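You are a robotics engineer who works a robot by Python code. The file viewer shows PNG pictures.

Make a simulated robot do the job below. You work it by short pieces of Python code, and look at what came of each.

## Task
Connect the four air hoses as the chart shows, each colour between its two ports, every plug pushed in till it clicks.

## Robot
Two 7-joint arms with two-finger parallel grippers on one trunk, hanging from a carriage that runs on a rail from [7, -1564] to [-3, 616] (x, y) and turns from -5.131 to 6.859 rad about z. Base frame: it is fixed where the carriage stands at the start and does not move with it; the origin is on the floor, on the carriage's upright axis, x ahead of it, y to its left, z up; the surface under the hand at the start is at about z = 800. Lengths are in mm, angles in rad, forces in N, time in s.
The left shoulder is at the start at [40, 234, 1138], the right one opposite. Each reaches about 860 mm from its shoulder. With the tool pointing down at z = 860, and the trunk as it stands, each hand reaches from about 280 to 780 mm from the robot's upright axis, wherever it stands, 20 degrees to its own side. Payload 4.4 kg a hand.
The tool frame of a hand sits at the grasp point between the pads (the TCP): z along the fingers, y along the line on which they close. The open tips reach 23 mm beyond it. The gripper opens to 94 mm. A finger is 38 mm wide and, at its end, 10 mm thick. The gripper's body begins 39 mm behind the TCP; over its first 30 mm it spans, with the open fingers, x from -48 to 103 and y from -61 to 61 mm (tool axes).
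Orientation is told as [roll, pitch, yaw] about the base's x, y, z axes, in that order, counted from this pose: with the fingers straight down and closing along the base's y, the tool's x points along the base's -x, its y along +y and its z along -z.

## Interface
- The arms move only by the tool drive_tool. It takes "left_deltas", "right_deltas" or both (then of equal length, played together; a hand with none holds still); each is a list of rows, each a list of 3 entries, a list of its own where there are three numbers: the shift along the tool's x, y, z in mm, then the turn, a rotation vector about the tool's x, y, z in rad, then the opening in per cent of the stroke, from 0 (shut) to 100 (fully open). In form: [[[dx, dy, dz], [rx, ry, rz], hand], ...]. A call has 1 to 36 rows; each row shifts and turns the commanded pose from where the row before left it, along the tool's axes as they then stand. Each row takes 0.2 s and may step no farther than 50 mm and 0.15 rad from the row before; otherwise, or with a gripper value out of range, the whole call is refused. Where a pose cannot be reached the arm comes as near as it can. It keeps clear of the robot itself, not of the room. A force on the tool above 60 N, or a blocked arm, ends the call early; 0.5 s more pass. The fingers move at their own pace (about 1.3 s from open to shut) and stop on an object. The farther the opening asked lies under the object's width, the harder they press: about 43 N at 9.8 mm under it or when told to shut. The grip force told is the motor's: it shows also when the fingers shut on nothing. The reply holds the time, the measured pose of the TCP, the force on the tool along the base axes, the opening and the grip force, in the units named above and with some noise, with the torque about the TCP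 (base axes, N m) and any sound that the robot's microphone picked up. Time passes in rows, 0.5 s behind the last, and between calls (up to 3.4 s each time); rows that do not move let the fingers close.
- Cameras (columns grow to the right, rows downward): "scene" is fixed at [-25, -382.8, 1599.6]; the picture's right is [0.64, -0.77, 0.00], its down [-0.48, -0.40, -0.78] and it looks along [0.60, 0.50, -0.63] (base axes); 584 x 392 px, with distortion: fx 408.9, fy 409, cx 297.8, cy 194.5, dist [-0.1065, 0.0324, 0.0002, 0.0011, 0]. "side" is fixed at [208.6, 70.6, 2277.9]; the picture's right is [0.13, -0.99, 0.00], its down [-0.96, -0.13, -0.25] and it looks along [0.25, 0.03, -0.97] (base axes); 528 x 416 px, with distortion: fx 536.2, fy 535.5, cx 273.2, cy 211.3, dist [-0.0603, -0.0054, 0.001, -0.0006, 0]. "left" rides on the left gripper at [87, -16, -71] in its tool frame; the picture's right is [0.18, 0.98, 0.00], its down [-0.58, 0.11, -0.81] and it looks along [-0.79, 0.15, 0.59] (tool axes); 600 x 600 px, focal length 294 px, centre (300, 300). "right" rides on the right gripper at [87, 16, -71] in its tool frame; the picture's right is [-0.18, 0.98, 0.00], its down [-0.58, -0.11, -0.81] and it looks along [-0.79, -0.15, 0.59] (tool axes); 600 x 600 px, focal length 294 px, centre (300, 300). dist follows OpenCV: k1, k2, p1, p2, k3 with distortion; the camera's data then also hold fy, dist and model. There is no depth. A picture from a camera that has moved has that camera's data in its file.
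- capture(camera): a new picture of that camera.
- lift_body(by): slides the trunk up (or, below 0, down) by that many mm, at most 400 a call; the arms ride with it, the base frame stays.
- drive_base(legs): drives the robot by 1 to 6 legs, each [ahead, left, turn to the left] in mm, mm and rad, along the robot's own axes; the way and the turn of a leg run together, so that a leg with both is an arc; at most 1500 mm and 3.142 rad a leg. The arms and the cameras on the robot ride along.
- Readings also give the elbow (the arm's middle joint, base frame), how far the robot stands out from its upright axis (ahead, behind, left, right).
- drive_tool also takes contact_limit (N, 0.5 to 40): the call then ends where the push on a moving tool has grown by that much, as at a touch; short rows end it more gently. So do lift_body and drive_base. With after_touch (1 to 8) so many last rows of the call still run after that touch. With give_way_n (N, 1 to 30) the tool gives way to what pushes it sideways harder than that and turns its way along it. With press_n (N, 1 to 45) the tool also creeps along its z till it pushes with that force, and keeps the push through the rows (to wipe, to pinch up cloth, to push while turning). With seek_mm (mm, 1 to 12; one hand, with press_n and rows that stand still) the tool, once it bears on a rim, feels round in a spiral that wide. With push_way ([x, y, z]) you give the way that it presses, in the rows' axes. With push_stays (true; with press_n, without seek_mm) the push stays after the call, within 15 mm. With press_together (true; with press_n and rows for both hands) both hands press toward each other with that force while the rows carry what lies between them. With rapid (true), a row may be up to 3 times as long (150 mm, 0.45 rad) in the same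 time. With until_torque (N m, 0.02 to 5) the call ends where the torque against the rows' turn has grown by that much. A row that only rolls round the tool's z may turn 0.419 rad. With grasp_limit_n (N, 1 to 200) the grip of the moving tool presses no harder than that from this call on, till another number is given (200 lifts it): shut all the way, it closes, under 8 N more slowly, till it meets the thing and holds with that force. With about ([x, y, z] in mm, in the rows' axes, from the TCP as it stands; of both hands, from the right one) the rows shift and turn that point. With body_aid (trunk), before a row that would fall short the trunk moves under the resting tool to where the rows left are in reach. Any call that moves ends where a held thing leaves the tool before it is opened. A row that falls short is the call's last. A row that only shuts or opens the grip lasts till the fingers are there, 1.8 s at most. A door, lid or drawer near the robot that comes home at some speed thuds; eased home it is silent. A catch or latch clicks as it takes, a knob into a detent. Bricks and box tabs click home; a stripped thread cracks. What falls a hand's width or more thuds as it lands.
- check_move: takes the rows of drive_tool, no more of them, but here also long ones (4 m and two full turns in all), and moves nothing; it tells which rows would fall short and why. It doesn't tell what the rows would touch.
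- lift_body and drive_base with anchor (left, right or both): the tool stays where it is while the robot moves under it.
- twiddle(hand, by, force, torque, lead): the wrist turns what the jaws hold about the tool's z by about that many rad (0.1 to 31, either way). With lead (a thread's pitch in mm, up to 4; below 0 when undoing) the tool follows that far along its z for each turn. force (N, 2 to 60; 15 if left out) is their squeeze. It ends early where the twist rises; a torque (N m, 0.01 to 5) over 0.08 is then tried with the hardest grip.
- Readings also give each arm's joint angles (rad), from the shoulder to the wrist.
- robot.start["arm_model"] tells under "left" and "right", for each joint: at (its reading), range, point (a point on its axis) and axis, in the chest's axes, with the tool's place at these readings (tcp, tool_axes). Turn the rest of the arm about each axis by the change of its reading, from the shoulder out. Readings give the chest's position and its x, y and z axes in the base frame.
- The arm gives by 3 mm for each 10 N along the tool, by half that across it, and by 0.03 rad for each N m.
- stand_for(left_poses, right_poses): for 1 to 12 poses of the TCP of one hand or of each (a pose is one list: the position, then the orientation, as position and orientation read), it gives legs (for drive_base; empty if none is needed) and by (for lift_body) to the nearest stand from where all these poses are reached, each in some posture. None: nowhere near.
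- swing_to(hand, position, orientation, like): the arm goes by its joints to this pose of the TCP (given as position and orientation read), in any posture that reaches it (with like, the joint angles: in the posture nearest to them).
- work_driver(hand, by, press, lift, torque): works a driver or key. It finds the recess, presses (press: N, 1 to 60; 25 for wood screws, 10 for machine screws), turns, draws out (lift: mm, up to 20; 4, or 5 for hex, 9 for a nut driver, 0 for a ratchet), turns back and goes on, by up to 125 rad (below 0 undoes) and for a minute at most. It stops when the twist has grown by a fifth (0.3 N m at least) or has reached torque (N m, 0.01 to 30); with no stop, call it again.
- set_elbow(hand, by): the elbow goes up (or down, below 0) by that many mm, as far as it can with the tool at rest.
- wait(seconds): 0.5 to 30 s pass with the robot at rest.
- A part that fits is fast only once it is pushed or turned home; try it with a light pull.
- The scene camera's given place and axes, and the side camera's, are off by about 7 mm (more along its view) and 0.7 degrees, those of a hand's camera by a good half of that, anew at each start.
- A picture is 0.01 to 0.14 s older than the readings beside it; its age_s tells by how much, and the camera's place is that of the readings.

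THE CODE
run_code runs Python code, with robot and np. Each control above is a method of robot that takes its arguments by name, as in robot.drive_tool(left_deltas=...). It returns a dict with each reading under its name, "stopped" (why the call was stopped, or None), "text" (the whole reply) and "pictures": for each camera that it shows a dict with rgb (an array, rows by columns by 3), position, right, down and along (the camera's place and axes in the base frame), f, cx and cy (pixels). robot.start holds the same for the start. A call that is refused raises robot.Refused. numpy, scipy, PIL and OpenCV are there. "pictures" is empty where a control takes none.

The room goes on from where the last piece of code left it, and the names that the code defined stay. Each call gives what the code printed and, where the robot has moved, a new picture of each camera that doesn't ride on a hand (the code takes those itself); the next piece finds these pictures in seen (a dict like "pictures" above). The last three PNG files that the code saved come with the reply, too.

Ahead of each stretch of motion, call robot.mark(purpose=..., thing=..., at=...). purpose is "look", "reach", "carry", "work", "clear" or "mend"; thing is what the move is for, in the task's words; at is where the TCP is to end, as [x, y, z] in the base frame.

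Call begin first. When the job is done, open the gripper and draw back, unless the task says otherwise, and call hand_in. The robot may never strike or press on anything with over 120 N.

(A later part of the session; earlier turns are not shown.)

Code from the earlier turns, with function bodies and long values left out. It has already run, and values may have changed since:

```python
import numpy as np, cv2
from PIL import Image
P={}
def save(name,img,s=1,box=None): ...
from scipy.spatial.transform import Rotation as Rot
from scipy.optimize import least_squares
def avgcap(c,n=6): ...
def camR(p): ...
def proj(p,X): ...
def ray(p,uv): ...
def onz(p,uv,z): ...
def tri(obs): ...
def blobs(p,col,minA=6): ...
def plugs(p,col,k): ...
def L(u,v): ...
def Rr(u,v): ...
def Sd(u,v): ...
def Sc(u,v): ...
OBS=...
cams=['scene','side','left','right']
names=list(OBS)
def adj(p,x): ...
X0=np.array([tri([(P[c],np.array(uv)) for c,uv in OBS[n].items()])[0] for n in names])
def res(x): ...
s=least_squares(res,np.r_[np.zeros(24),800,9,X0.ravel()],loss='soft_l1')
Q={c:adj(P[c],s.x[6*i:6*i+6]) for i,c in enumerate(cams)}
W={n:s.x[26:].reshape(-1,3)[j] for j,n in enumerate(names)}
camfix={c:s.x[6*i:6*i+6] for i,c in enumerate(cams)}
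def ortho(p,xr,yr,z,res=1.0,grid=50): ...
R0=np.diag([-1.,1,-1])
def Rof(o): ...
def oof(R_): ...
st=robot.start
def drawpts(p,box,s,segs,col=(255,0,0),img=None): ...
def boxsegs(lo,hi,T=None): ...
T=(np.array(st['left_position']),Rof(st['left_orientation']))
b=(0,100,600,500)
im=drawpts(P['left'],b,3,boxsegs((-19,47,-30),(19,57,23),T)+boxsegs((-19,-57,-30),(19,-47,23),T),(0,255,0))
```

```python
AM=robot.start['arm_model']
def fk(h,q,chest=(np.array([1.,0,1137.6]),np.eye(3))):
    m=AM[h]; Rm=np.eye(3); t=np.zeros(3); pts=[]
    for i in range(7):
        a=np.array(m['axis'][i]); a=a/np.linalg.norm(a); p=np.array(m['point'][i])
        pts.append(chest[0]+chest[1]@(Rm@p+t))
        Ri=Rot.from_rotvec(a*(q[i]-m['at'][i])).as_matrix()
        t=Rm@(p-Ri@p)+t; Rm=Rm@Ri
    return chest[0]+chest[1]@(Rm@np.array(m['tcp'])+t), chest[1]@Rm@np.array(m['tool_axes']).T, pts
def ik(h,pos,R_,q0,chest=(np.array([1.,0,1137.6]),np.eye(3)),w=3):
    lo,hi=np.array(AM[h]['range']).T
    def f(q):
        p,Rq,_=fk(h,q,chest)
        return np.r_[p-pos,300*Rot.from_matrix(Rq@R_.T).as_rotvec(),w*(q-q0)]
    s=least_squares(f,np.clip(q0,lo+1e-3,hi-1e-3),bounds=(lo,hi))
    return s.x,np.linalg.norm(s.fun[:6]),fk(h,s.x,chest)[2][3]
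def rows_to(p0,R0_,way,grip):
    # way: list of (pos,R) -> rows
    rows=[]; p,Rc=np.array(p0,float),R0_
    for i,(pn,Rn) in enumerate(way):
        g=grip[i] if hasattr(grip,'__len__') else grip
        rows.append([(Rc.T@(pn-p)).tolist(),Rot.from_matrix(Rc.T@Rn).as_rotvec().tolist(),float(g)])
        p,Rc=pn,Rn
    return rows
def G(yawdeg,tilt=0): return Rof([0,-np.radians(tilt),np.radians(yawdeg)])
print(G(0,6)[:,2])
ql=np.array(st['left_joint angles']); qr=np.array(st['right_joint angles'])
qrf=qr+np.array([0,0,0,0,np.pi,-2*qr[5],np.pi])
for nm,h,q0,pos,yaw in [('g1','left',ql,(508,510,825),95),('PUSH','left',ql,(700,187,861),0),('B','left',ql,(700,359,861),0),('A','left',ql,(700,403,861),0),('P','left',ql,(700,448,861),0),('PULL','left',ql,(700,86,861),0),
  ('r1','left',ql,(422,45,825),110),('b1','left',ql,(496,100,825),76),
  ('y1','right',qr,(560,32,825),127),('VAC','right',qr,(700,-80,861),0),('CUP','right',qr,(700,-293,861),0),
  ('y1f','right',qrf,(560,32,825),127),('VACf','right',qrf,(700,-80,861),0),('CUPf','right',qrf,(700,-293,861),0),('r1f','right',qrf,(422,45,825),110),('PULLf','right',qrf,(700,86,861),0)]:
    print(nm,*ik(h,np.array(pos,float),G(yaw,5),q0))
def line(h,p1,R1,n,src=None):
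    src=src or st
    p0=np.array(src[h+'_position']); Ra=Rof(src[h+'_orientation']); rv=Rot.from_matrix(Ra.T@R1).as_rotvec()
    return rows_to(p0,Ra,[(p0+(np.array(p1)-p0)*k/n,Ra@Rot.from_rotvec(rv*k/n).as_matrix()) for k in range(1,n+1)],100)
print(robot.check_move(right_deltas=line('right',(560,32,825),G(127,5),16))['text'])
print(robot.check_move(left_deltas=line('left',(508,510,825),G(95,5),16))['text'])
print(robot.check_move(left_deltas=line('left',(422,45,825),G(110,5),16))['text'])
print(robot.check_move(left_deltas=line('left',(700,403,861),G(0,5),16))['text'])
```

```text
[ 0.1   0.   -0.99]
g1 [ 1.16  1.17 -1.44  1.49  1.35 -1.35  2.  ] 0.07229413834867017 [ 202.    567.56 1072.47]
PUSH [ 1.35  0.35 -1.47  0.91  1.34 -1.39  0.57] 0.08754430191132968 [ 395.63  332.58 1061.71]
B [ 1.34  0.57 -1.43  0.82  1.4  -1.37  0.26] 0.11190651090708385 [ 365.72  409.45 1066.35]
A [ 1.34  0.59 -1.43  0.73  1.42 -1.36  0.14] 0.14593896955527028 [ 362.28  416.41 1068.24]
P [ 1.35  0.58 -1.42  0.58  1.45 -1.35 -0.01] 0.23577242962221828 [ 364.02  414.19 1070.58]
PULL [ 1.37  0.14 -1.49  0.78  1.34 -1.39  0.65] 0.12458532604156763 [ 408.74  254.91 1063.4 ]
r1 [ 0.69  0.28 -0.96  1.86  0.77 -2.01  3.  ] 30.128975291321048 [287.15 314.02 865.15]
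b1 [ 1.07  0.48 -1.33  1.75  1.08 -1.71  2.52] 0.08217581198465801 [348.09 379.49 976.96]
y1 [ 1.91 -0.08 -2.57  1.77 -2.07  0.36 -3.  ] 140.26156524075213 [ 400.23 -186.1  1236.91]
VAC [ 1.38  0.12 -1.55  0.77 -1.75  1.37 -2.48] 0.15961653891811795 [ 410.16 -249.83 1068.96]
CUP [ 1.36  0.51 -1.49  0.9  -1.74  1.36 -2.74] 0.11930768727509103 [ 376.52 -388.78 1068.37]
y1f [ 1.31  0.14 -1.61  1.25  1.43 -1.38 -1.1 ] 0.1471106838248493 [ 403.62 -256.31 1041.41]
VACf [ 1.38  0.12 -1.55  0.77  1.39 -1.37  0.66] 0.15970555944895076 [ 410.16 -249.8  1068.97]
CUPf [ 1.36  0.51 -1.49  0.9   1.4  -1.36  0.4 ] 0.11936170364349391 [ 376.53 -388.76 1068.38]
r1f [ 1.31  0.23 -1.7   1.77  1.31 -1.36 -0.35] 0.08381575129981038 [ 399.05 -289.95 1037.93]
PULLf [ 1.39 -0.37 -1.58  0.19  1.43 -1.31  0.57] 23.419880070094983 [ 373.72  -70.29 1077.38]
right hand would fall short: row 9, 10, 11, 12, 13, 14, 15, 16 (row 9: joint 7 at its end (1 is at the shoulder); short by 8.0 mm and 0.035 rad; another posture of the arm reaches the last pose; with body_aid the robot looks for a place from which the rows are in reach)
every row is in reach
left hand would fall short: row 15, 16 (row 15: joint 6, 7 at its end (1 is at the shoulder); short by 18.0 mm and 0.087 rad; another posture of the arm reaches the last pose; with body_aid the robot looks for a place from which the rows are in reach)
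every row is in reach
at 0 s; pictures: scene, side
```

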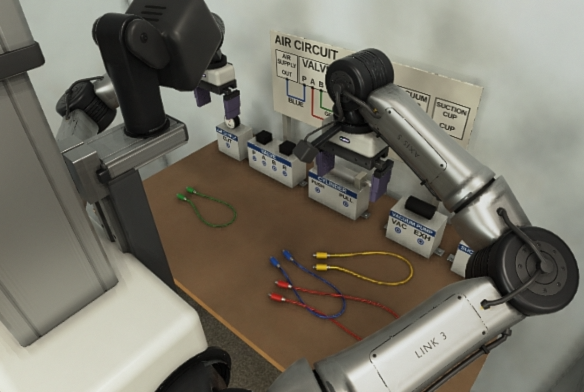

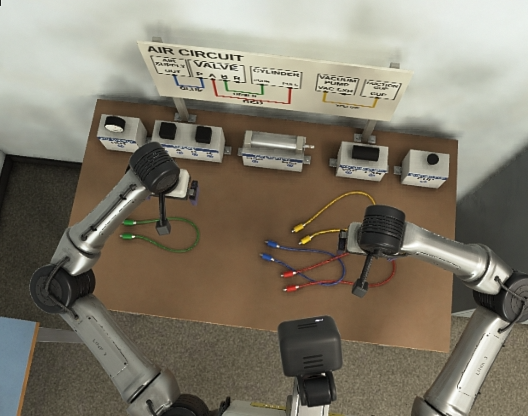

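```python
def headv(a): a=np.radians(a); return np.array([np.cos(a),np.sin(a),0])
# yellow heading from rectified view
tip=np.array([542,57.]); fer=np.array([565,26.]); print(np.degrees(np.arctan2(*(tip-fer)[::-1])))
tip=np.array([510,33.]); fer=np.array([532.5,3.]); print(np.degrees(np.arctan2(*(tip-fer)[::-1])))
for z in (930,980):
    hov=W['y1']-10*headv(126.5); hov[2]=z
    qg,e,el=ik('right',hov,G(126.5,0),qrf); print(hov,qg,e,el)
    for k in np.linspace(0,1,11):
        p,Rq,pts=fk('right',qr+(qg-qr)*k); print(round(k,1),p,Rq[:,2],p+Rq@[87,16,-71],pts[5])
```

```text
126.57303097851934
126.86989764584402
[559.28  32.86 930.  ] [ 1.47  0.15 -1.54  1.36  1.47 -1.56 -1.  ] 0.12833212328865848 [ 413.94 -260.01 1099.08]
0.0 [ 440.07  -93.48 1199.2 ] [-0. -0. -1.] [ 353.09  -77.43 1270.22] [ 440.14  -93.25 1361.2 ]
0.1 [ 414.7   -23.96 1194.07] [-0.28  0.34 -0.9 ] [ 352.75  -35.36 1288.4 ] [ 460.44  -79.12 1339.36]
0.2 [ 399.86   36.36 1217.45] [-0.49  0.63 -0.61] [ 370.13   -0.13 1320.66] [ 479.02  -65.15 1315.82]
0.3 [ 413.78   83.4  1254.09] [-0.51  0.83 -0.23] [ 414.72   25.14 1351.41] [ 495.78  -51.41 1290.78]
0.4 [ 461.21  115.43 1280.74] [-0.31  0.95  0.1 ] [ 483.86   39.18 1361.61] [ 510.66  -37.98 1264.47]
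0.5 [ 531.03  132.06 1276.37] [0.05 0.97 0.24] [ 562.71   41.98 1337.6 ] [ 523.59  -24.93 1237.1 ]
0.6 [ 600.88  133.73 1231.56] [0.41 0.9  0.14] [ 630.22   34.47 1277.94] [ 534.57  -12.33 1208.89]
0.7 [ 646.71  121.72 1152.85] [ 0.64  0.75 -0.17] [ 668.24   18.52 1194.72] [ 543.58   -0.21 1180.07]
0.8 [ 652.97   98.39 1060.27] [ 0.63  0.54 -0.56] [ 669.47   -2.9  1108.59] [ 550.65   11.38 1150.84]
0.9 [619.    67.32 979.17] [ 0.39  0.28 -0.88] [ 640.37  -25.96 1040.06] [ 555.83   22.41 1121.42]
1.0 [559.19  32.84 930.02] [ 0. -0. -1.] [ 598.05  -46.62 1001.03] [ 559.18   32.86 1092.02]
[559.28  32.86 980.  ] [ 1.52  0.15 -1.48  1.37  1.5  -1.64 -1.  ] 0.1268565502557207 [ 415.56 -260.17 1121.31]
0.0 [ 440.07  -93.48 1199.2 ] [-0. -0. -1.] [ 353.09  -77.43 1270.22] [ 440.14  -93.25 1361.2 ]
0.1 [ 413.33  -22.69 1198.82] [-0.28  0.35 -0.89] [ 350.92  -35.39 1292.68] [ 458.37  -79.8  1343.57]
0.2 [ 397.32   37.88 1228.21] [-0.48  0.64 -0.59] [ 366.66   -1.06 1330.24] [ 475.32  -66.39 1324.59]
0.3 [ 410.77   83.82 1271.51] [-0.49  0.84 -0.2 ] [ 410.19   22.36 1366.85] [ 490.91  -53.08 1304.39]
0.4 [ 458.59  113.77 1304.62] [-0.29  0.95  0.13] [ 479.     34.18 1382.81] [ 505.08  -39.93 1283.14]
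0.5 [ 529.31  128.26 1305.81] [0.07 0.96 0.28] [ 558.     35.23 1364.03] [ 517.8   -26.99 1260.98]
0.6 [ 600.    128.71 1265.43] [0.44 0.88 0.17] [ 625.75   27.19 1308.98] [ 529.03  -14.32 1238.07]
0.7 [ 646.11  116.93 1190.37] [ 0.66  0.73 -0.15] [ 663.93   12.19 1230.08] [ 538.77   -1.97 1214.56]
0.8 [ 652.09   95.13 1101.36] [ 0.65  0.53 -0.55] [ 665.5    -7.18 1148.48] [ 547.03   10.03 1190.61]
0.9 [ 617.96   66.02 1024.39] [ 0.4   0.27 -0.88] [ 637.6   -27.88 1084.92] [ 553.82   21.65 1166.38]
1.0 [559.19  32.84 980.01] [ 0.  0. -1.] [ 598.05  -46.62 1051.02] [ 559.18   32.85 1142.01]
at 0 s; pictures: none, as the robot has not moved
```

```python
hov=W['y1']-10*headv(126.5); hov[2]=925
Rg=G(126.5,5)
qg,e,el=ik('right',hov,Rg,qrf)
robot.mark(purpose='reach',thing='yellow hose, first plug',at=[float(hov[0]),float(hov[1]),826.])
r=robot.swing_to(hand='right',position=hov.tolist(),orientation=oof(Rg).tolist(),like=qg.tolist())
print(r['text'])
last=r
VIEWS=[]
def shot(h,n=5):
    rs=[robot.capture(camera=h) for i in range(n)]
    ps=[r['pictures'][h] for r in rs]
    p=dict(ps[0]); p['rgb']=np.mean([q['rgb'].astype(float) for q in ps],0).round().astype(np.uint8)
    for k in ['position','right','down','along']: p[k]=np.mean([q[k] for q in ps],0)
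    p['hand']=h
    if h+'_position' in rs[0]:
        p['tcp']=np.mean([r[h+'_position'] for r in rs],0); p['Rt']=Rot.from_matrix([Rof(r[h+'_orientation']) for r in rs]).mean().as_matrix()
        print('tcp',p['tcp'],np.std([r[h+'_position'] for r in rs],0),oof(p['Rt'])*57.3)
    VIEWS.append(p); print('view',len(VIEWS)-1)
    return p
p=shot('right')
save('a.png',p['rgb'],2)
sc=avgcap('scene'); save('b.png',sc['rgb'],6,(240,120,440,300))
```

```text
time: 5.4
left_position: [514.4, 335.9, 1164.4]
left_orientation: [-0.001, -0.001, 0.001]
left_wrist_force: [0.2, -0.5, -0.1]
left_torque: [-0.02, 0.04, 0.02]
left_width: 94.2
left_gripper_force: 0.0
left_joint angles: [1.717, 0.934, -1.237, 1.66, 1.709, -2.009, 0.771]
left_elbow: [280.8, 516.5, 1184.3]
right_position: [558.3, 32.5, 925.0]
right_orientation: [0.002, -0.092, 2.208]
right_wrist_force: [0.3, 0.7, -0.4]
right_torque: [0.01, 0.01, -0.01]
right_width: 94.1
right_gripper_force: 0.1
right_joint angles: [1.408, 0.166, -1.471, 1.339, 1.477, -1.56, -1.045]
right_elbow: [409.0, -265.0, 1082.1]
trunk travel left (down, up): [-275.0, 495.0]
robot x, y, heading: [-0.2, -3.9, 0.001]
stands out: [623.0, 94.0, 596.0, 335.0]
chest position: [1.0, -0.1, 1137.8]
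chest axes: [[1.0, 0.0, 0.0], [0.0, 1.0, 0.0], [0.0, 0.0, 1.0]]
view 0
at 5 s; pictures: scene, side, a.png, b.png
```

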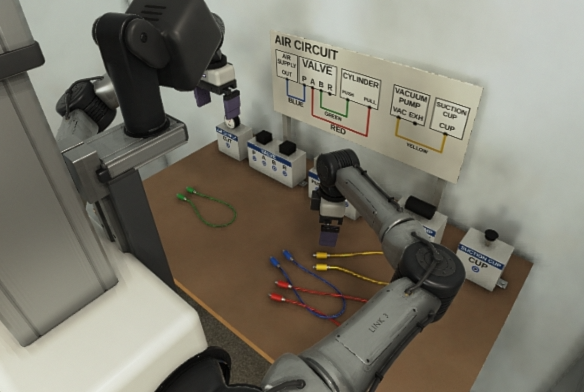

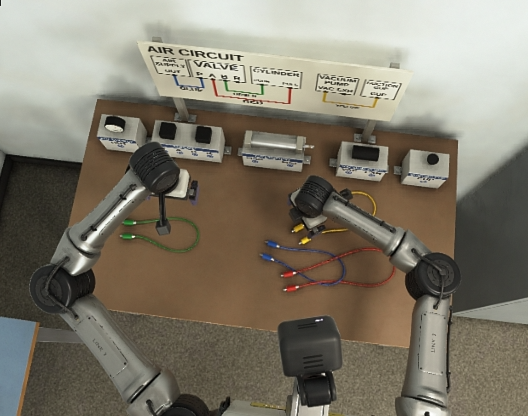

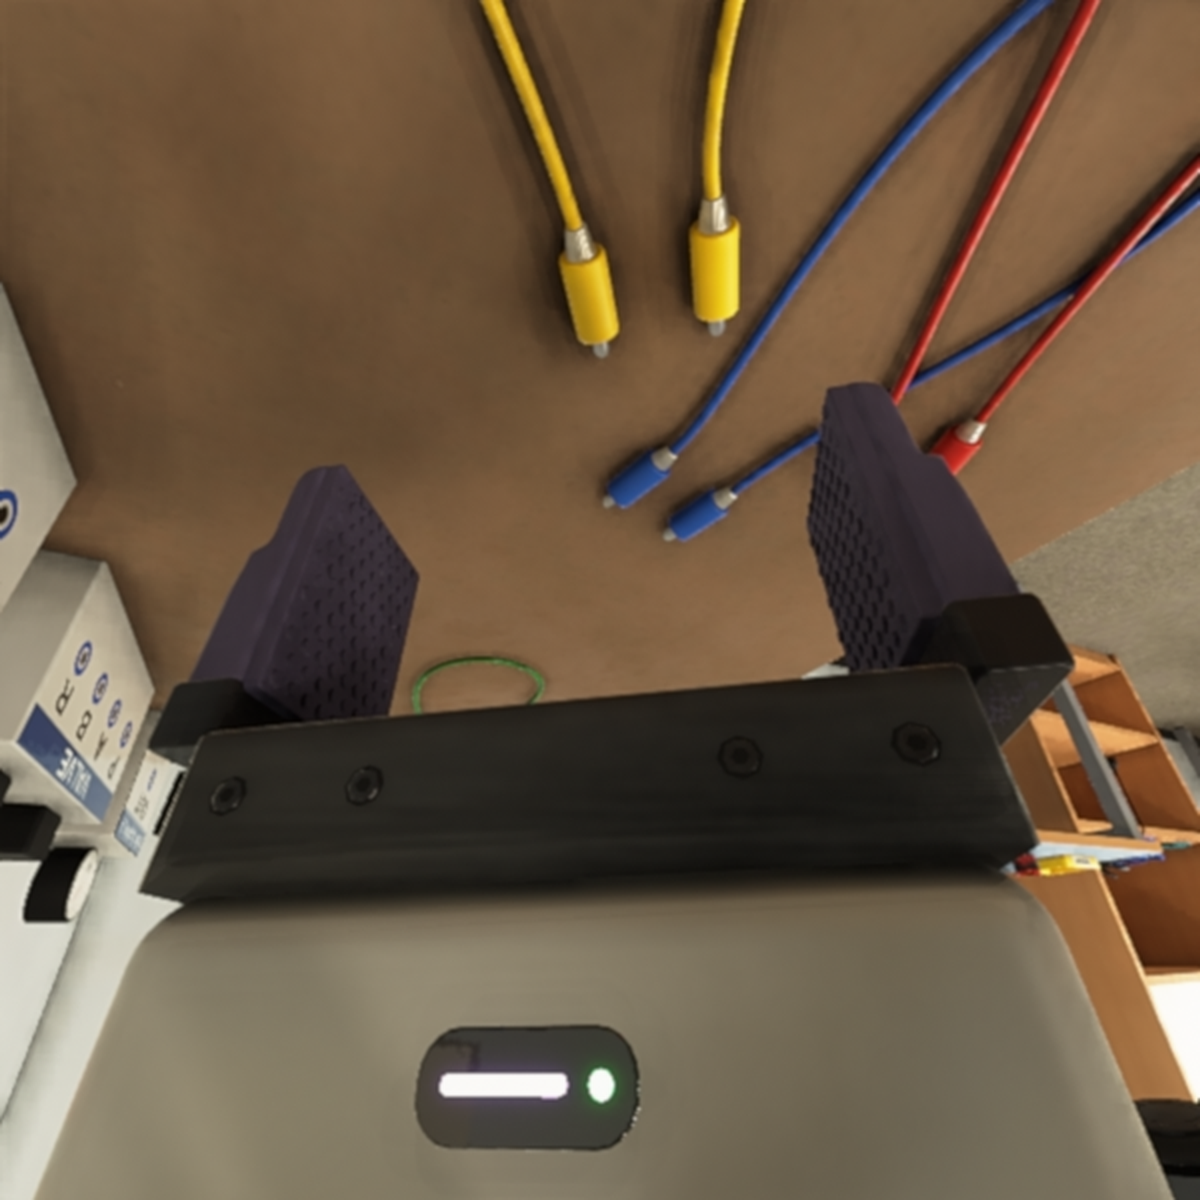

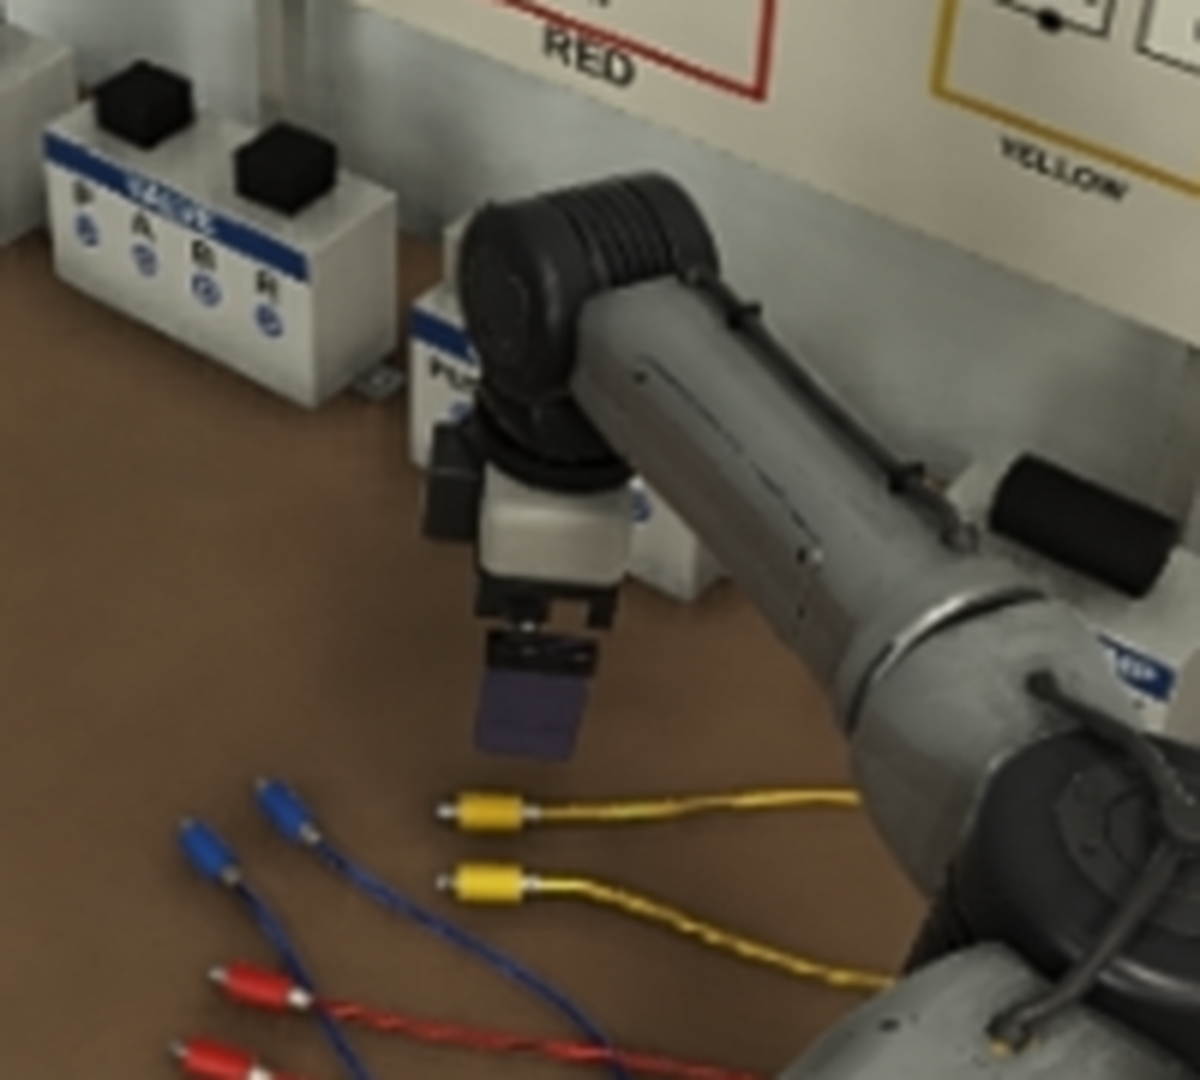

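```python
r=robot.capture(camera='right'); print(r.keys(), r['text'])
p=VIEWS[0]
save('a.png',p['rgb'],6,(250,80,520,290))
save('b.png',p['rgb'],6,(0,200,130,480))
T=(np.array(last['right_position']),Rof(last['right_orientation']))
b=(300,170,370,260)
sc2=adj(sc,camfix['scene'])
im=drawpts(sc2,b,14,boxsegs((-48,-10,-95),(-26,10,-62),T))
im=drawpts(sc2,b,14,boxsegs((-19,47,-30),(19,57,23),T)+boxsegs((-26,-50,-55),(26,50,-39),T),(0,255,0),im)
save('c.png',im)
save('d.png',sc['rgb'],8,(450,215,530,300))
```

```text
dict_keys(['stopped', 'text', 'taken', 'pictures']) taken
at 5 s; pictures: b.png, c.png, d.png
```

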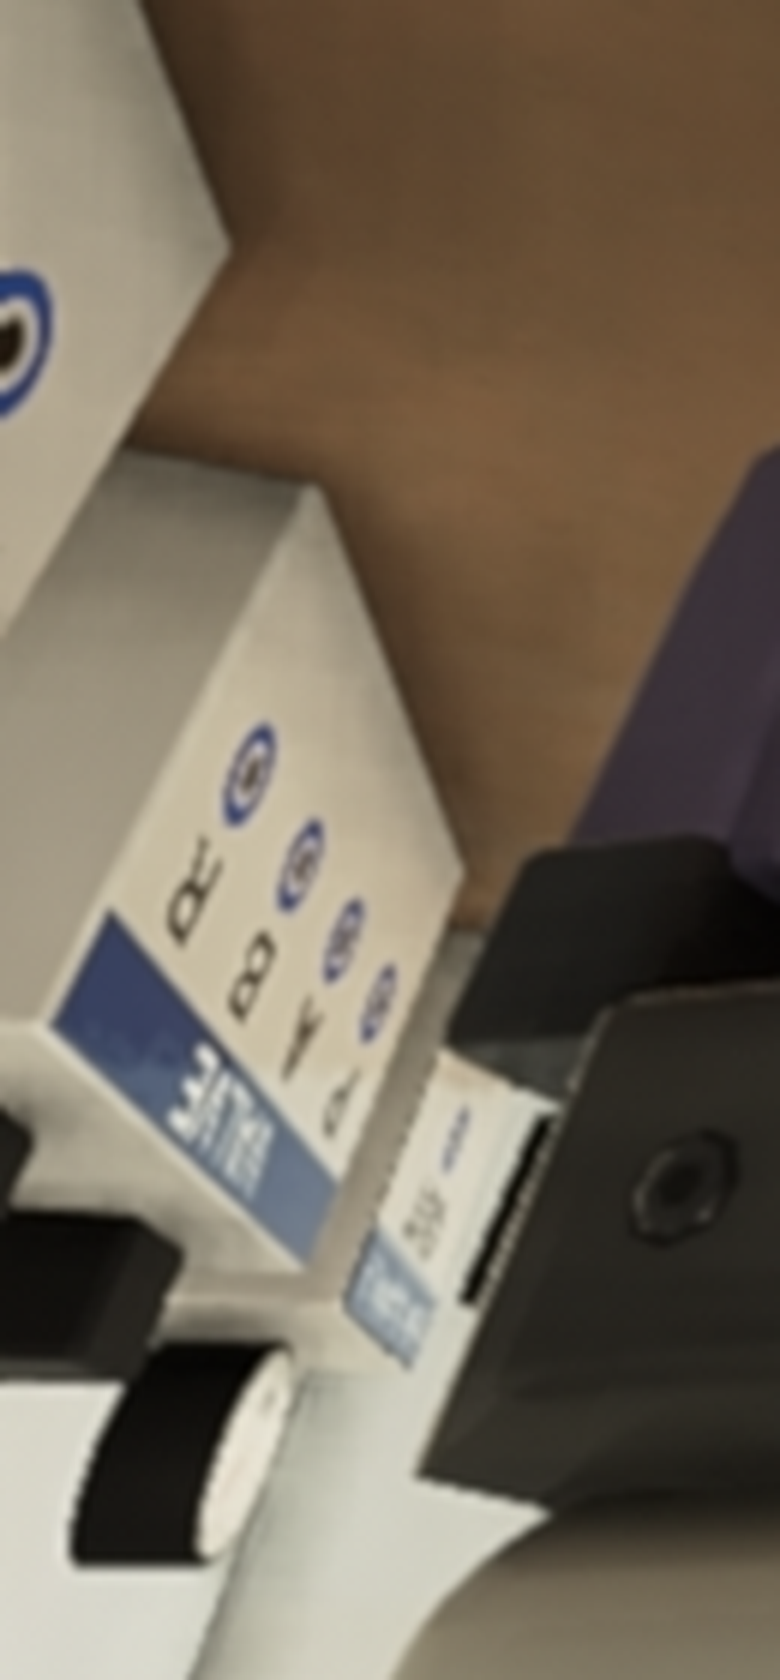

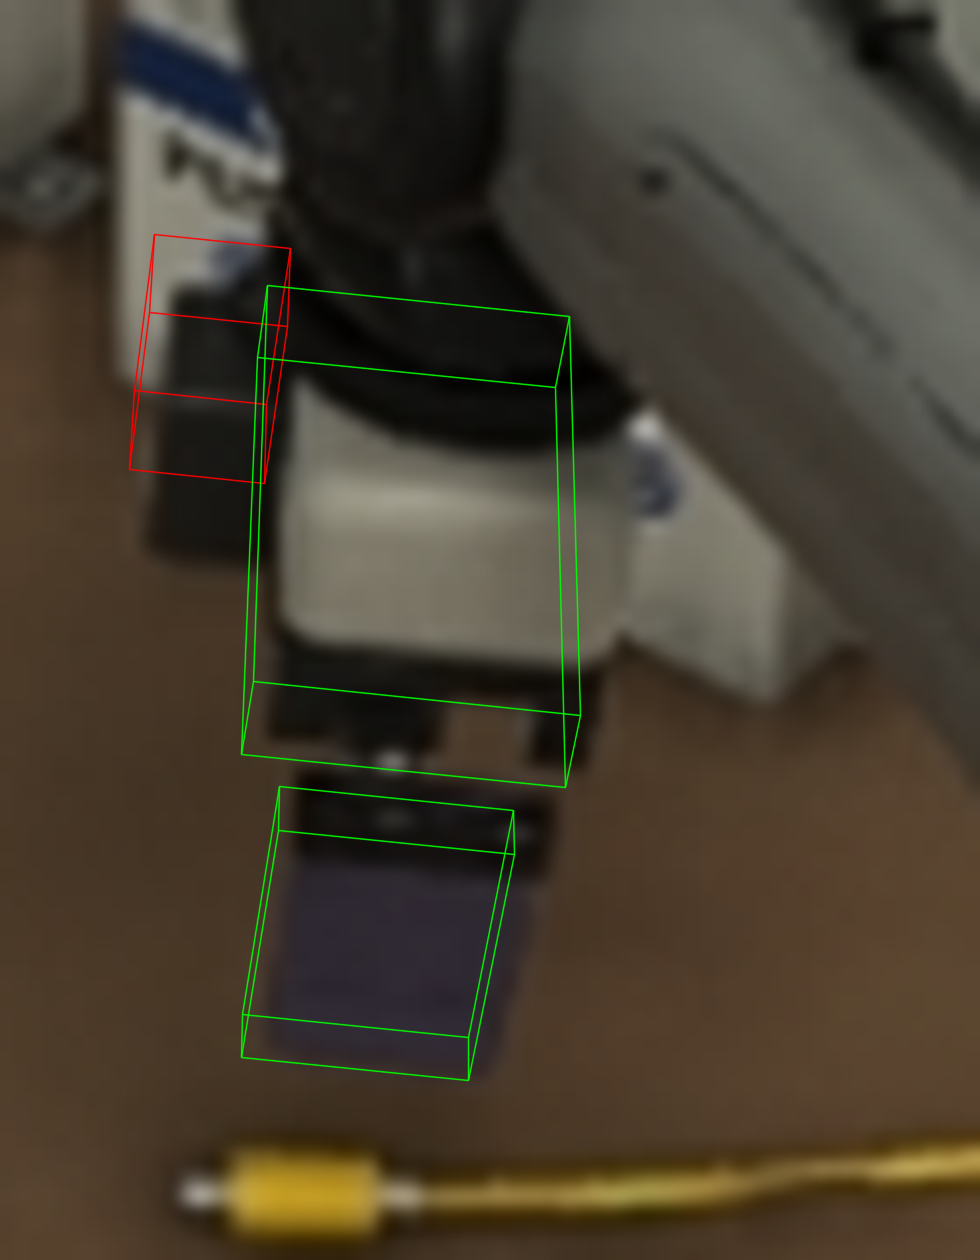

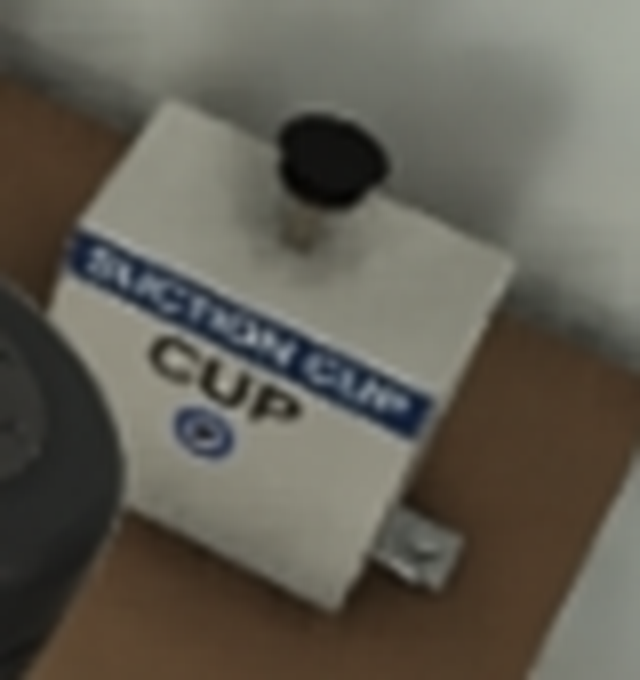

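View /workdir/runs/start0/a.png

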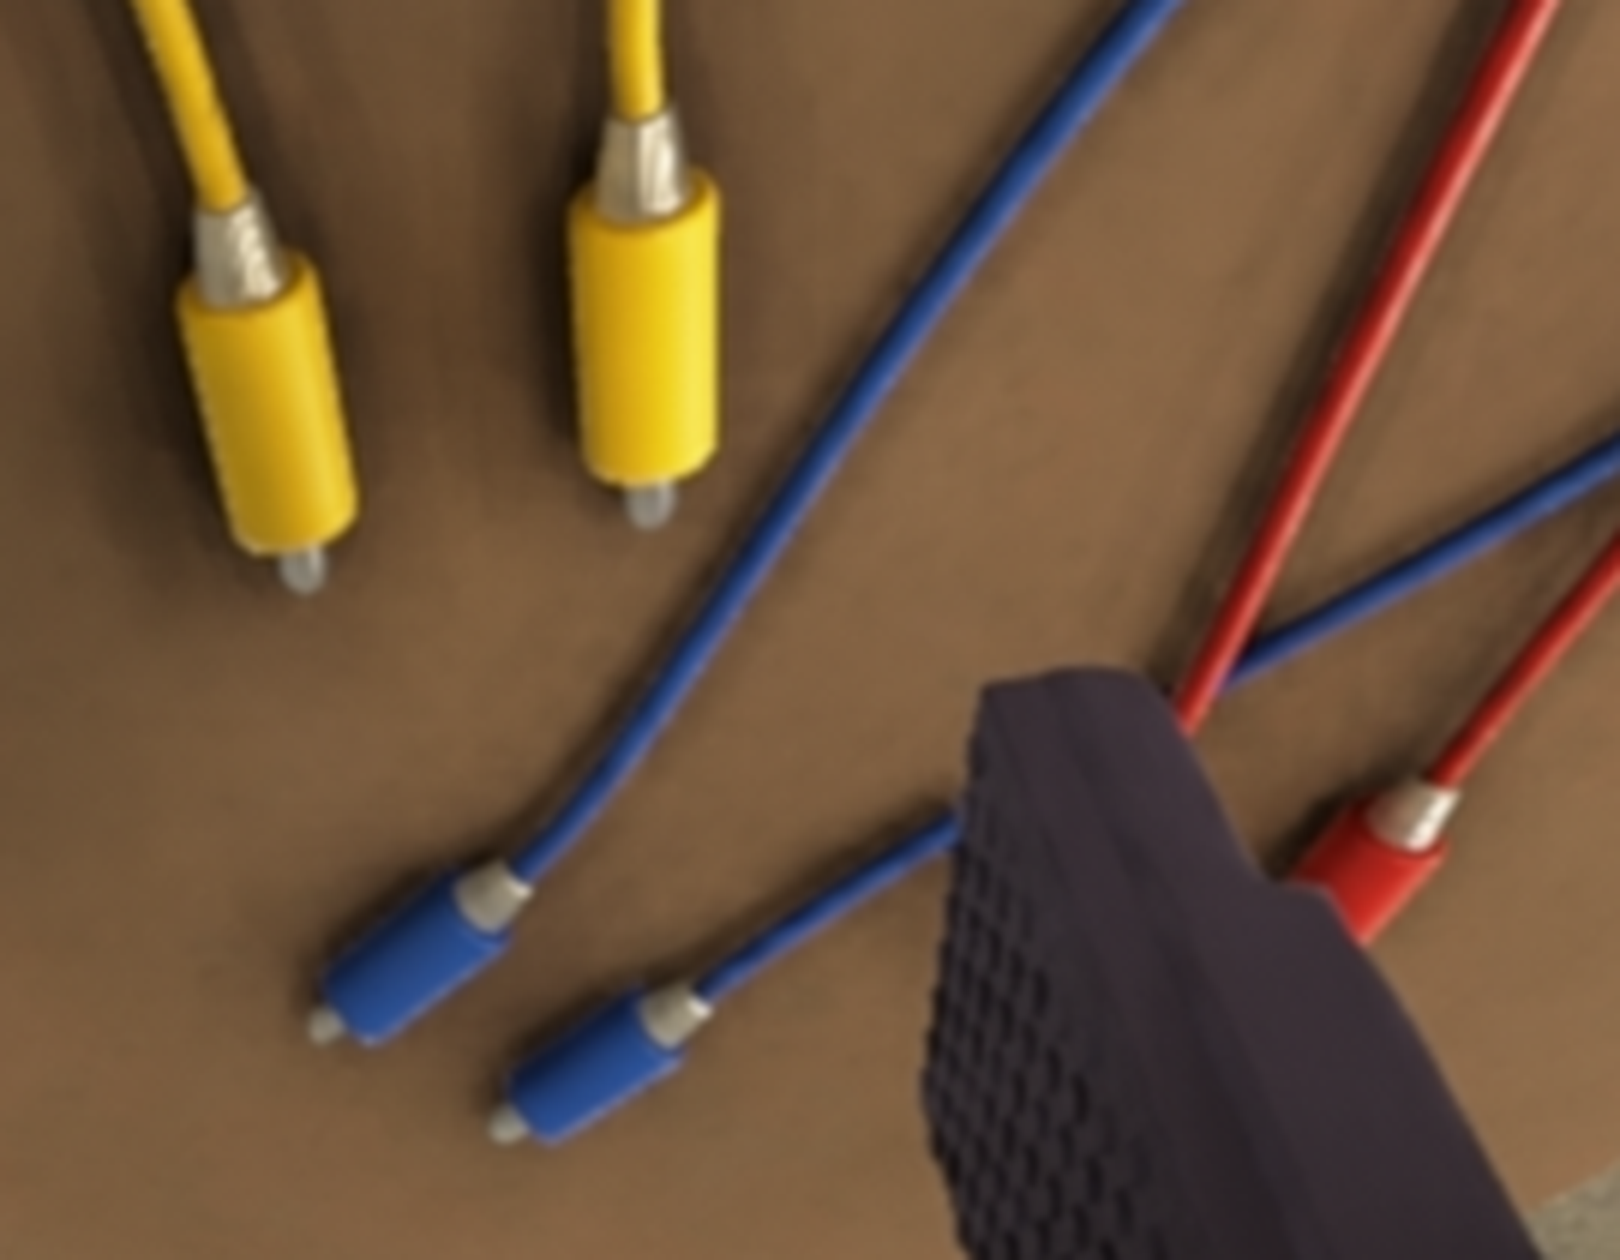

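```python
V={c:P[c] for c in cams}
for c in cams: V[c]['hand']=c
V['v0']=VIEWS[0]; V['scene2']=sc; sc['hand']='scene'
def B6(u,v): return (u/6,200+v/6)
def A6(u,v): return (250+u/6,80+v/6)
for n,uv in dict(cylBL=B6(231,247),valveBR=B6(316,484),valveBL=B6(465,875),R=B6(250,776),B=B6(301,865),A=B6(343,941),P=B6(378,1002),OUT=B6(456,1140),valveTR=B6(49,1024),
   y1=A6(268,402),y2=A6(645,328),b1=A6(413,957),b2=A6(594,1067)).items(): OBS[n]['v0']=uv
OBS['CUP']['scene2']=(450+204/8,215+433/8); OBS['cupBR']['scene2']=(450+337/8,215+612/8)
# nominal mounts
MOUNT={}
for h in ('left','right'):
    s_=-1 if h=='left' else 1
    Tt=(np.array(robot.start[h+'_position']),Rof(robot.start[h+'_orientation']))
    print(h,Tt[1].T@(P[h]['position']-Tt[0]),(Tt[1].T@camR(P[h])).T.round(4).tolist())
    a=np.array([-87,-16*s_,71-6.]) 
T=(np.array(last['right_position']),Rof(last['right_orientation']))
print(T[1].T@(V['v0']['position']-T[0]),(T[1].T@camR(V['v0'])).T.round(4).tolist())
print(robot.start['pictures'].keys())
save('a.png',V['v0']['rgb'],4,(60,170,560,460))
save('b.png',P['left']['rgb'],3,(20,160,560,460))
```

```text
left [ 86.14 -15.19 -71.27] [[0.1834, 0.983, -0.003], [-0.583, 0.1064, -0.8055], [-0.7915, 0.1495, 0.5927]]
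right [ 86.5   17.03 -71.72] [[-0.1842, 0.9829, -0.0013], [-0.5811, -0.11, -0.8064], [-0.7927, -0.1478, 0.5914]]
[ 86.85  15.94 -70.24] [[-0.1837, 0.983, 0.0028], [-0.5823, -0.1065, -0.8059], [-0.7919, -0.1497, 0.592]]
dict_keys(['scene', 'right', 'left', 'side'])
at 5 s; pictures: a.png, b.png
```

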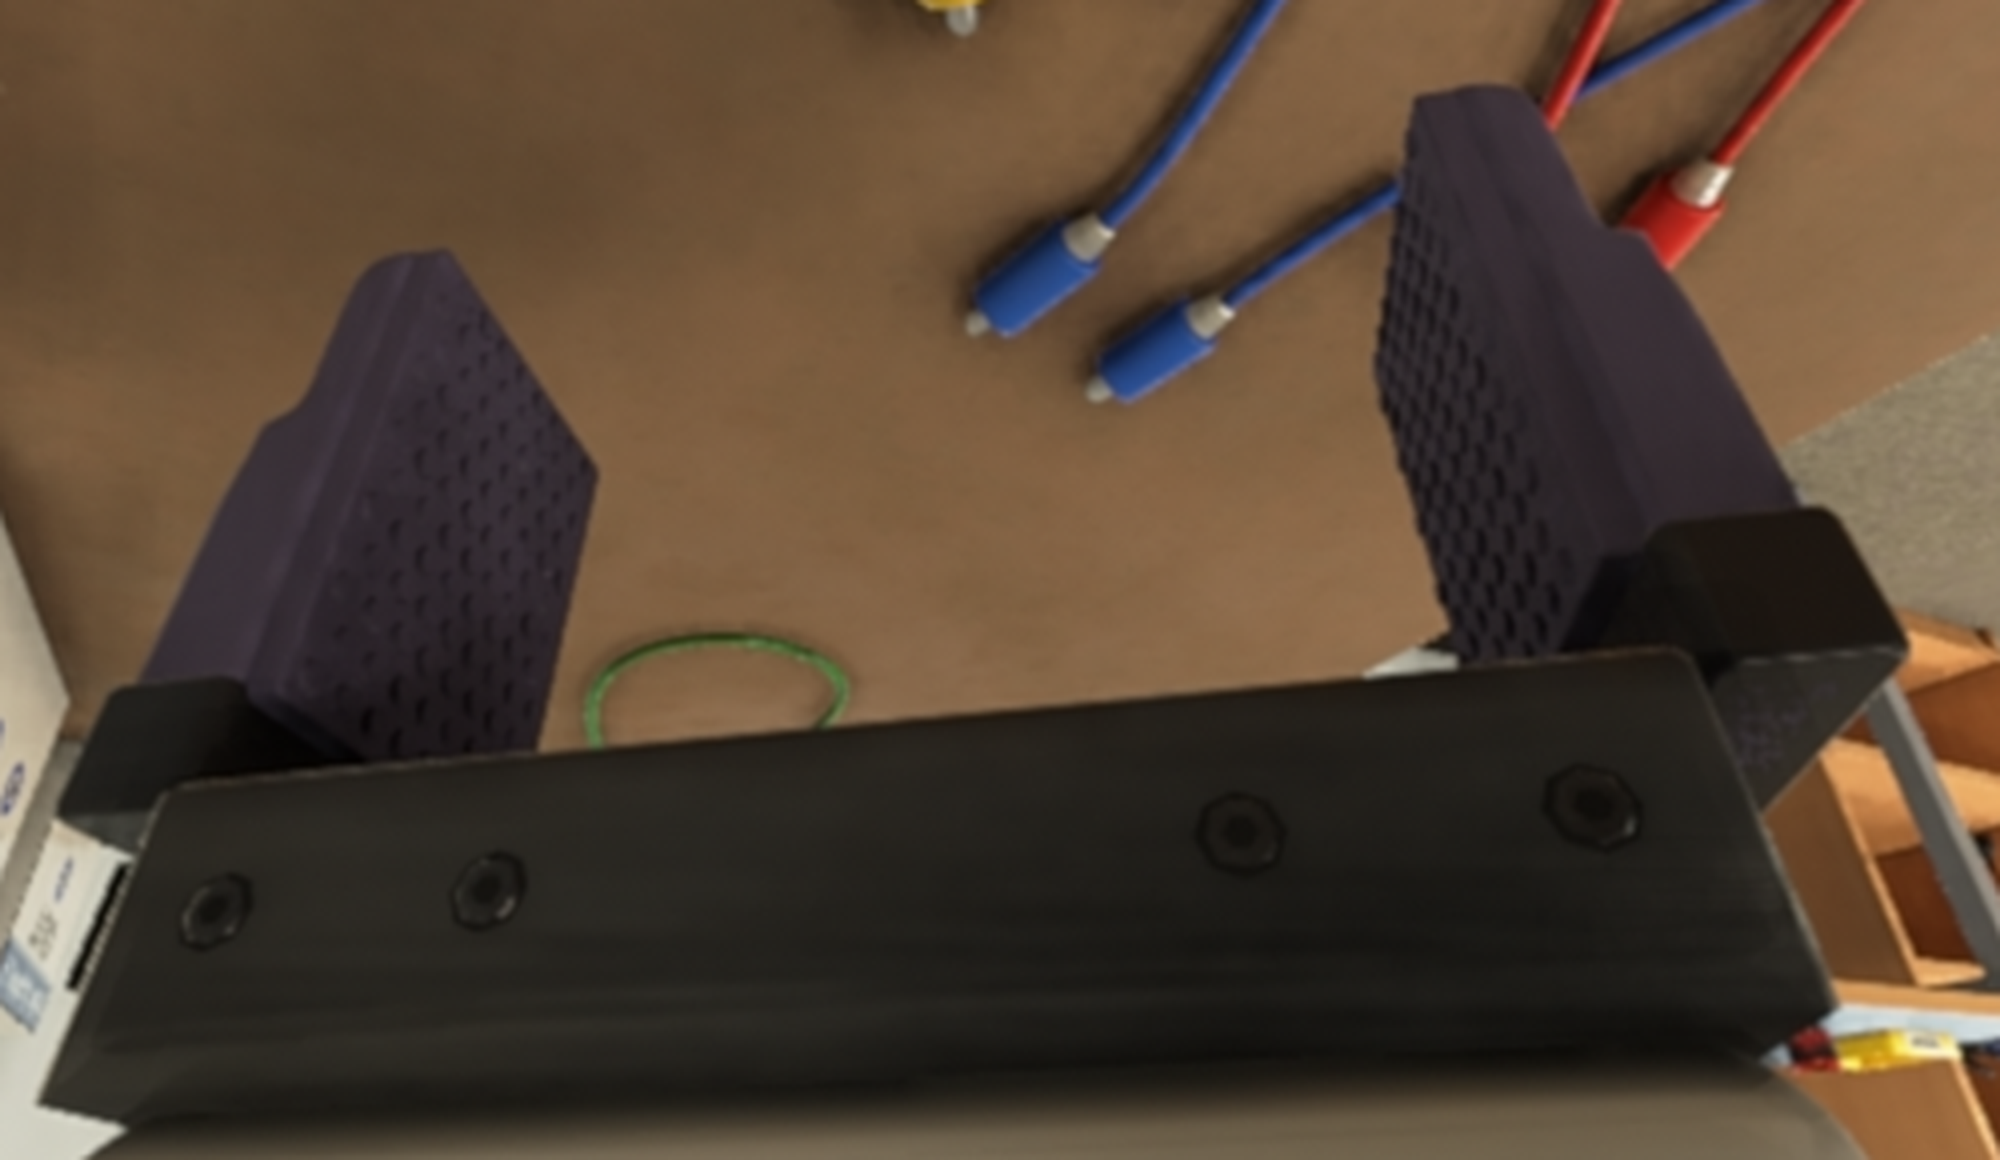

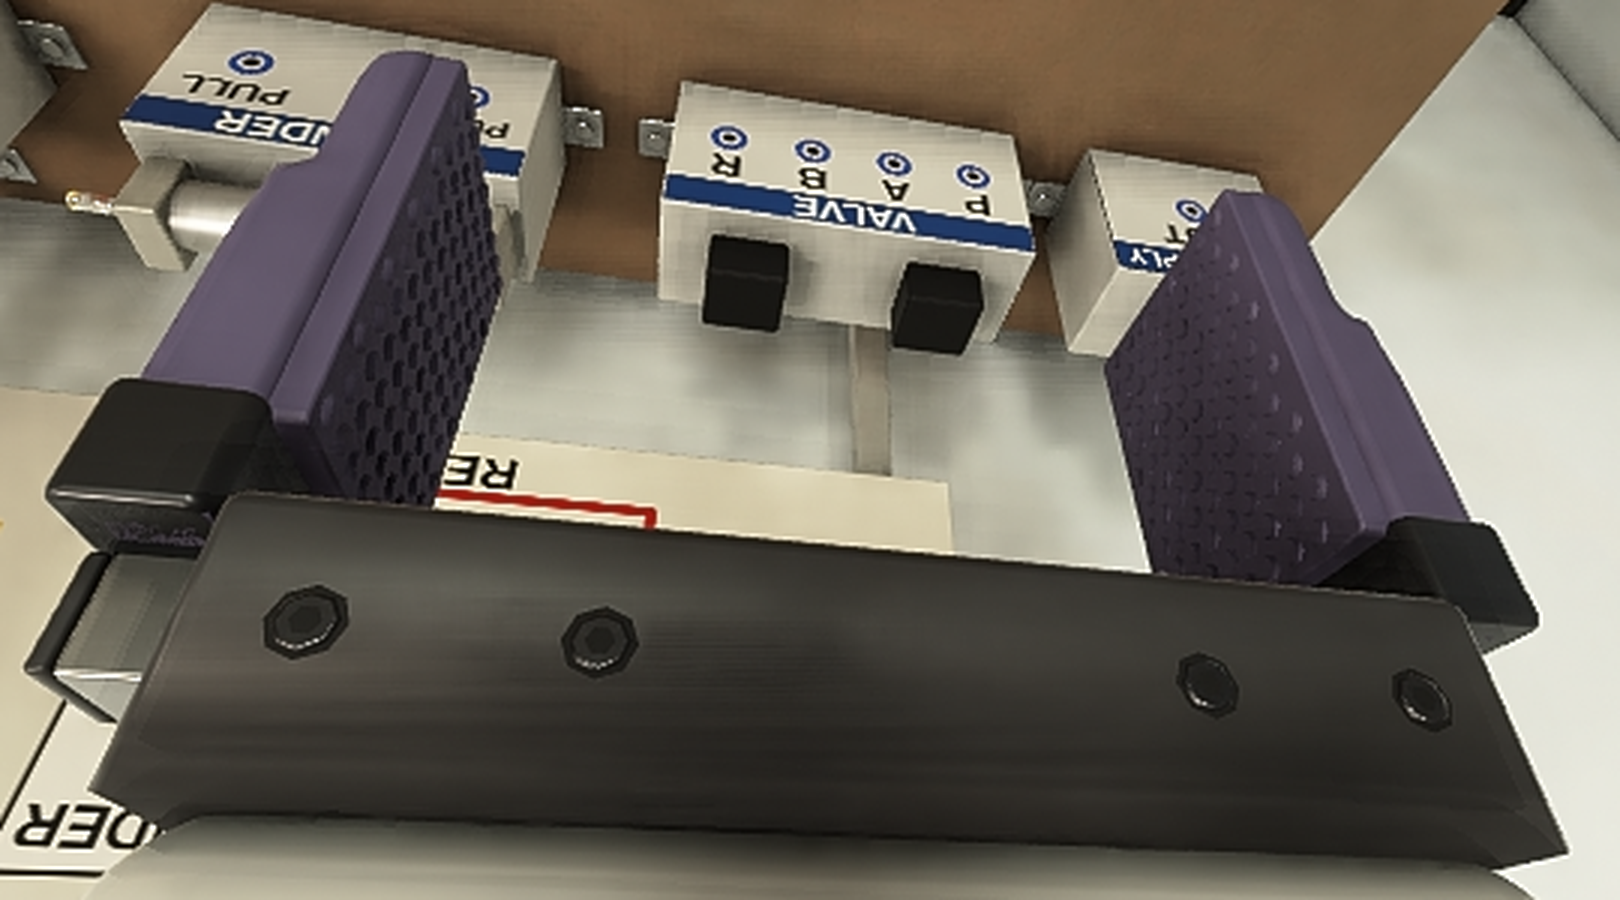

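```python
print(np.array([robot.capture(camera='right')['pictures']['right']['position'] for i in range(4)]))
def mount(h):
    s_=-1 if h=='left' else 1
    pos=np.array([86.7,16.3*s_,-70.8]); al=np.array([-0.7921,-0.1487*s_,0.592]); al/=np.linalg.norm(al)
    ri=np.array([-0.1845*s_,0.9828,0]); ri-=al*(ri@al); ri/=np.linalg.norm(ri)
    return dict(position=pos,right=ri,down=np.cross(al,ri),along=al,f=294.2,cx=300.,cy=300.,hand=h)
MOUNT={h:mount(h) for h in('left','right')}
def adjc(p,x):
    q=dict(p); Rc=camR(p); R_=Rc@Rot.from_rotvec(x[3:6]).as_matrix()
    q['position']=p['position']+Rc@x[:3]; q['right'],q['down'],q['along']=R_.T; return q
def a4(u,v): return (60+u/4,170+v/4)
def b3(u,v): return (20+u/3,160+v/3)
# symmetric gripper features: name -> (guess, sigma, {hand:(uv at -y, uv at +y)})
GF={'s1':((26,42,-45),(3,5,5),{'right':(a4(215,910),a4(1592,806)),'left':(b3(306,622),b3(1422,700))}),
    's2':((26,23,-45),(3,5,5),{'right':(a4(487,890),a4(1240,833)),'left':(b3(600,641),b3(1208,685))}),
    'rail':((26,50,-55),(3,5,5),{'right':(a4(39,1104),a4(1840,1007)),'left':(b3(90,790),b3(1569,853))}),
    'rail2':((26,47,-39),(3,5,0.7),{'right':(a4(165,789),a4(1686,645)),'left':(b3(232,490),b3(1456,599))}),
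    'ff':((-18,47.3,23),(1,0.5,0.7),{'right':(a4(600,470),a4(1374,362)),'left':(b3(503,283),b3(1105,369))}),
    'fn':((18,47.3,23),(1,0.5,0.7),{'right':(a4(448,248),a4(1414,98)),'left':(b3(464,60),b3(1225,189))})}
PORTS=['OUT','P','A','B','R','PUSH','PULL','VAC','EXH','CUP']
def BA(verbose=True):
    global W,CF,Qv,GFx,TZ
    names=list(OBS); vs=[v for v in V if V[v]['hand'] in('left','right')]
    X0=np.array([W[n] if n in W else tri([(V[v],np.array(uv)) for v,uv in OBS[n].items()])[0] for n in names])
    nG=len(GF); o1=28; o2=o1+3*nG; o3=o2+6*len(vs)
    def unpack(x):
        CF={c:x[6*i:6*i+6] for i,c in enumerate(cams)}
        Qv={v:adjc(V[v],CF[V[v]['hand']]+(x[o2+6*vs.index(v):o2+6*vs.index(v)+6] if v in vs else 0)) for v in V}
        return CF,Qv,x[o3:].reshape(-1,3)
    idx={v:[j for j,n in enumerate(names) if v in OBS[n]] for v in V}
    uvs={v:np.array([OBS[names[j]][v] for j in idx[v]]) for v in V}
    def res(x):
        CF,Qv,X=unpack(x); r=[]
        for i,c in enumerate(cams):
            s=(5,0.008) if i<2 else (2.5,0.005)
            r+=[CF[c][:3]/s[0],CF[c][3:]/s[1]]
        r.append((x[o2:o3].reshape(-1,6)/[.5,.5,.5,.001,.001,.001]).ravel())
        for v in V:
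            if idx[v]: r.append(((proj(Qv[v],X[idx[v]])-uvs[v])/0.4).ravel())
        t=[]
        for j,n in enumerate(names):
            if n[-2:] in('BL','BR'): t+=[(X[j,2]-x[24])/0.4,(X[j,0]-x[27])/0.7]
            if len(n)==2 and n[1] in '12': t.append((X[j,2]-x[24]-x[25])/0.7)
            if n in PORTS: t+=[(X[j,2]-x[26])/0.4,(X[j,0]-x[27])/0.7]
        t.append((x[25]-7)/0.7); r.append(np.array(t))
        for k,(n,(g,sg,ob)) in enumerate(GF.items()):
            Xg=x[o1+3*k:o1+3*k+3]; r.append((Xg-g)/sg)
            for h,uv in ob.items():
                r.append(((proj(adjc(MOUNT[h],CF[h]),[Xg*[1,-1,1],Xg])-np.array(uv))/(0.6 if n[0]=='s' else 1.2)).ravel())
        return np.concatenate(r)
    x0=np.r_[np.zeros(24),801,7,844,722,np.array([g[0] for g in GF.values()],float).ravel(),np.zeros(6*len(vs)),X0.ravel()]
    s=least_squares(res,x0,loss='soft_l1',x_scale='jac')
    CF,Qv,X=unpack(s.x); W={n:X[j] for j,n in enumerate(names)}; GFx=s.x[o1:o2].reshape(-1,3); TZ=s.x[24]
    print('cost',s.cost,'table,plugr,portz,facex',s.x[24:28]); print(s.x[:24].reshape(4,6)*[1,1,1,1000,1000,1000])
    if verbose:
        print(GFx); print(s.x[o2:o3].reshape(-1,6)*[1,1,1,1000,1000,1000])
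        for n in names: print(n,W[n],{v:np.round(proj(Qv[v],W[n])[0]-uv,1).tolist() for v,uv in OBS[n].items() if np.abs(proj(Qv[v],W[n])[0]-uv).max()>0.45})
BA()
```

```text
[[600.9 -51.6 987. ]
 [600.9 -51.6 987. ]
 [600.9 -51.6 987. ]
 [600.9 -51.6 987. ]]
cost 38.1963983008239 table,plugr,portz,facex [800.01   6.3  843.61 720.47]
[[ -3.7    3.52   4.56  -7.47 -17.29   4.71]
 [  2.78  -2.03  -2.89   2.34  -1.24  10.28]
 [ -0.69   1.52   3.21   1.14   3.99  -1.21]
 [  0.99  -0.36  -1.8    6.63   6.89   6.68]]
[[ 26.88  38.92 -47.89]
 [ 27.01  21.33 -47.91]
 [ 26.2   46.57 -57.9 ]
 [ 26.26  46.66 -38.97]
 [-17.49  47.45  23.13]
 [ 18.82  47.61  22.99]]
[[-0.19 -0.31  0.15  0.16 -0.19  0.04]
 [-0.1   0.03 -0.54 -0.04  0.41 -0.28]
 [-0.53  0.11  0.02  0.27 -0.57  1.72]]
OUT [720.33 579.01 843.6 ] {}
P [720.51 450.84 843.49] {}
A [720.34 406.43 843.66] {}
B [720.32 361.97 843.58] {'right': [0.5, 0.1]}
R [720.27 318.43 843.77] {}
PUSH [720.5  189.29 843.59] {}
PULL [720.46  88.56 843.61] {}
VAC [720.67 -77.85 843.61] {}
EXH [ 720.45 -144.11  843.55] {}
CUP [ 720.4  -290.83  843.6 ] {}
valveBR [720.69 289.87 799.96] {}
valveBL [720.25 479.09 800.16] {'scene': [0.3, 0.5]}
cylBL [720.42 223.29 799.9 ] {}
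cylBR [720.66  54.69 800.11] {}
vacBL [720.73 -46.63 800.07] {}
vacBR [ 720.37 -174.88  800.01] {}
cupBL [ 720.63 -236.86  800.05] {}
cupBR [ 720.4  -345.03  799.94] {'right': [-0.2, 0.6]}
supBR [720.72 526.53 800.07] {}
supBL [720.28 633.95 799.99] {}
valveTR [720.43 290.11 897.33] {'right': [0.6, 0.2]}
g1 [506.97 525.91 806.44] {'side': [-0.9, 0.0]}
g2 [467.29 521.91 806.34] {'side': [-0.7, -0.1]}
b1 [496.54 112.47 806.07] {'v0': [-0.2, 0.5]}
b2 [457.99 122.21 806.31] {'side': [0.5, -0.1]}
y1 [552.02  44.06 806.05] {}
y2 [520.1   20.44 805.97] {}
r1 [417.45  57.64 806.37] {}
r2 [379.58  44.49 806.35] {}
at 5 s; pictures: none, as the robot has not moved
```

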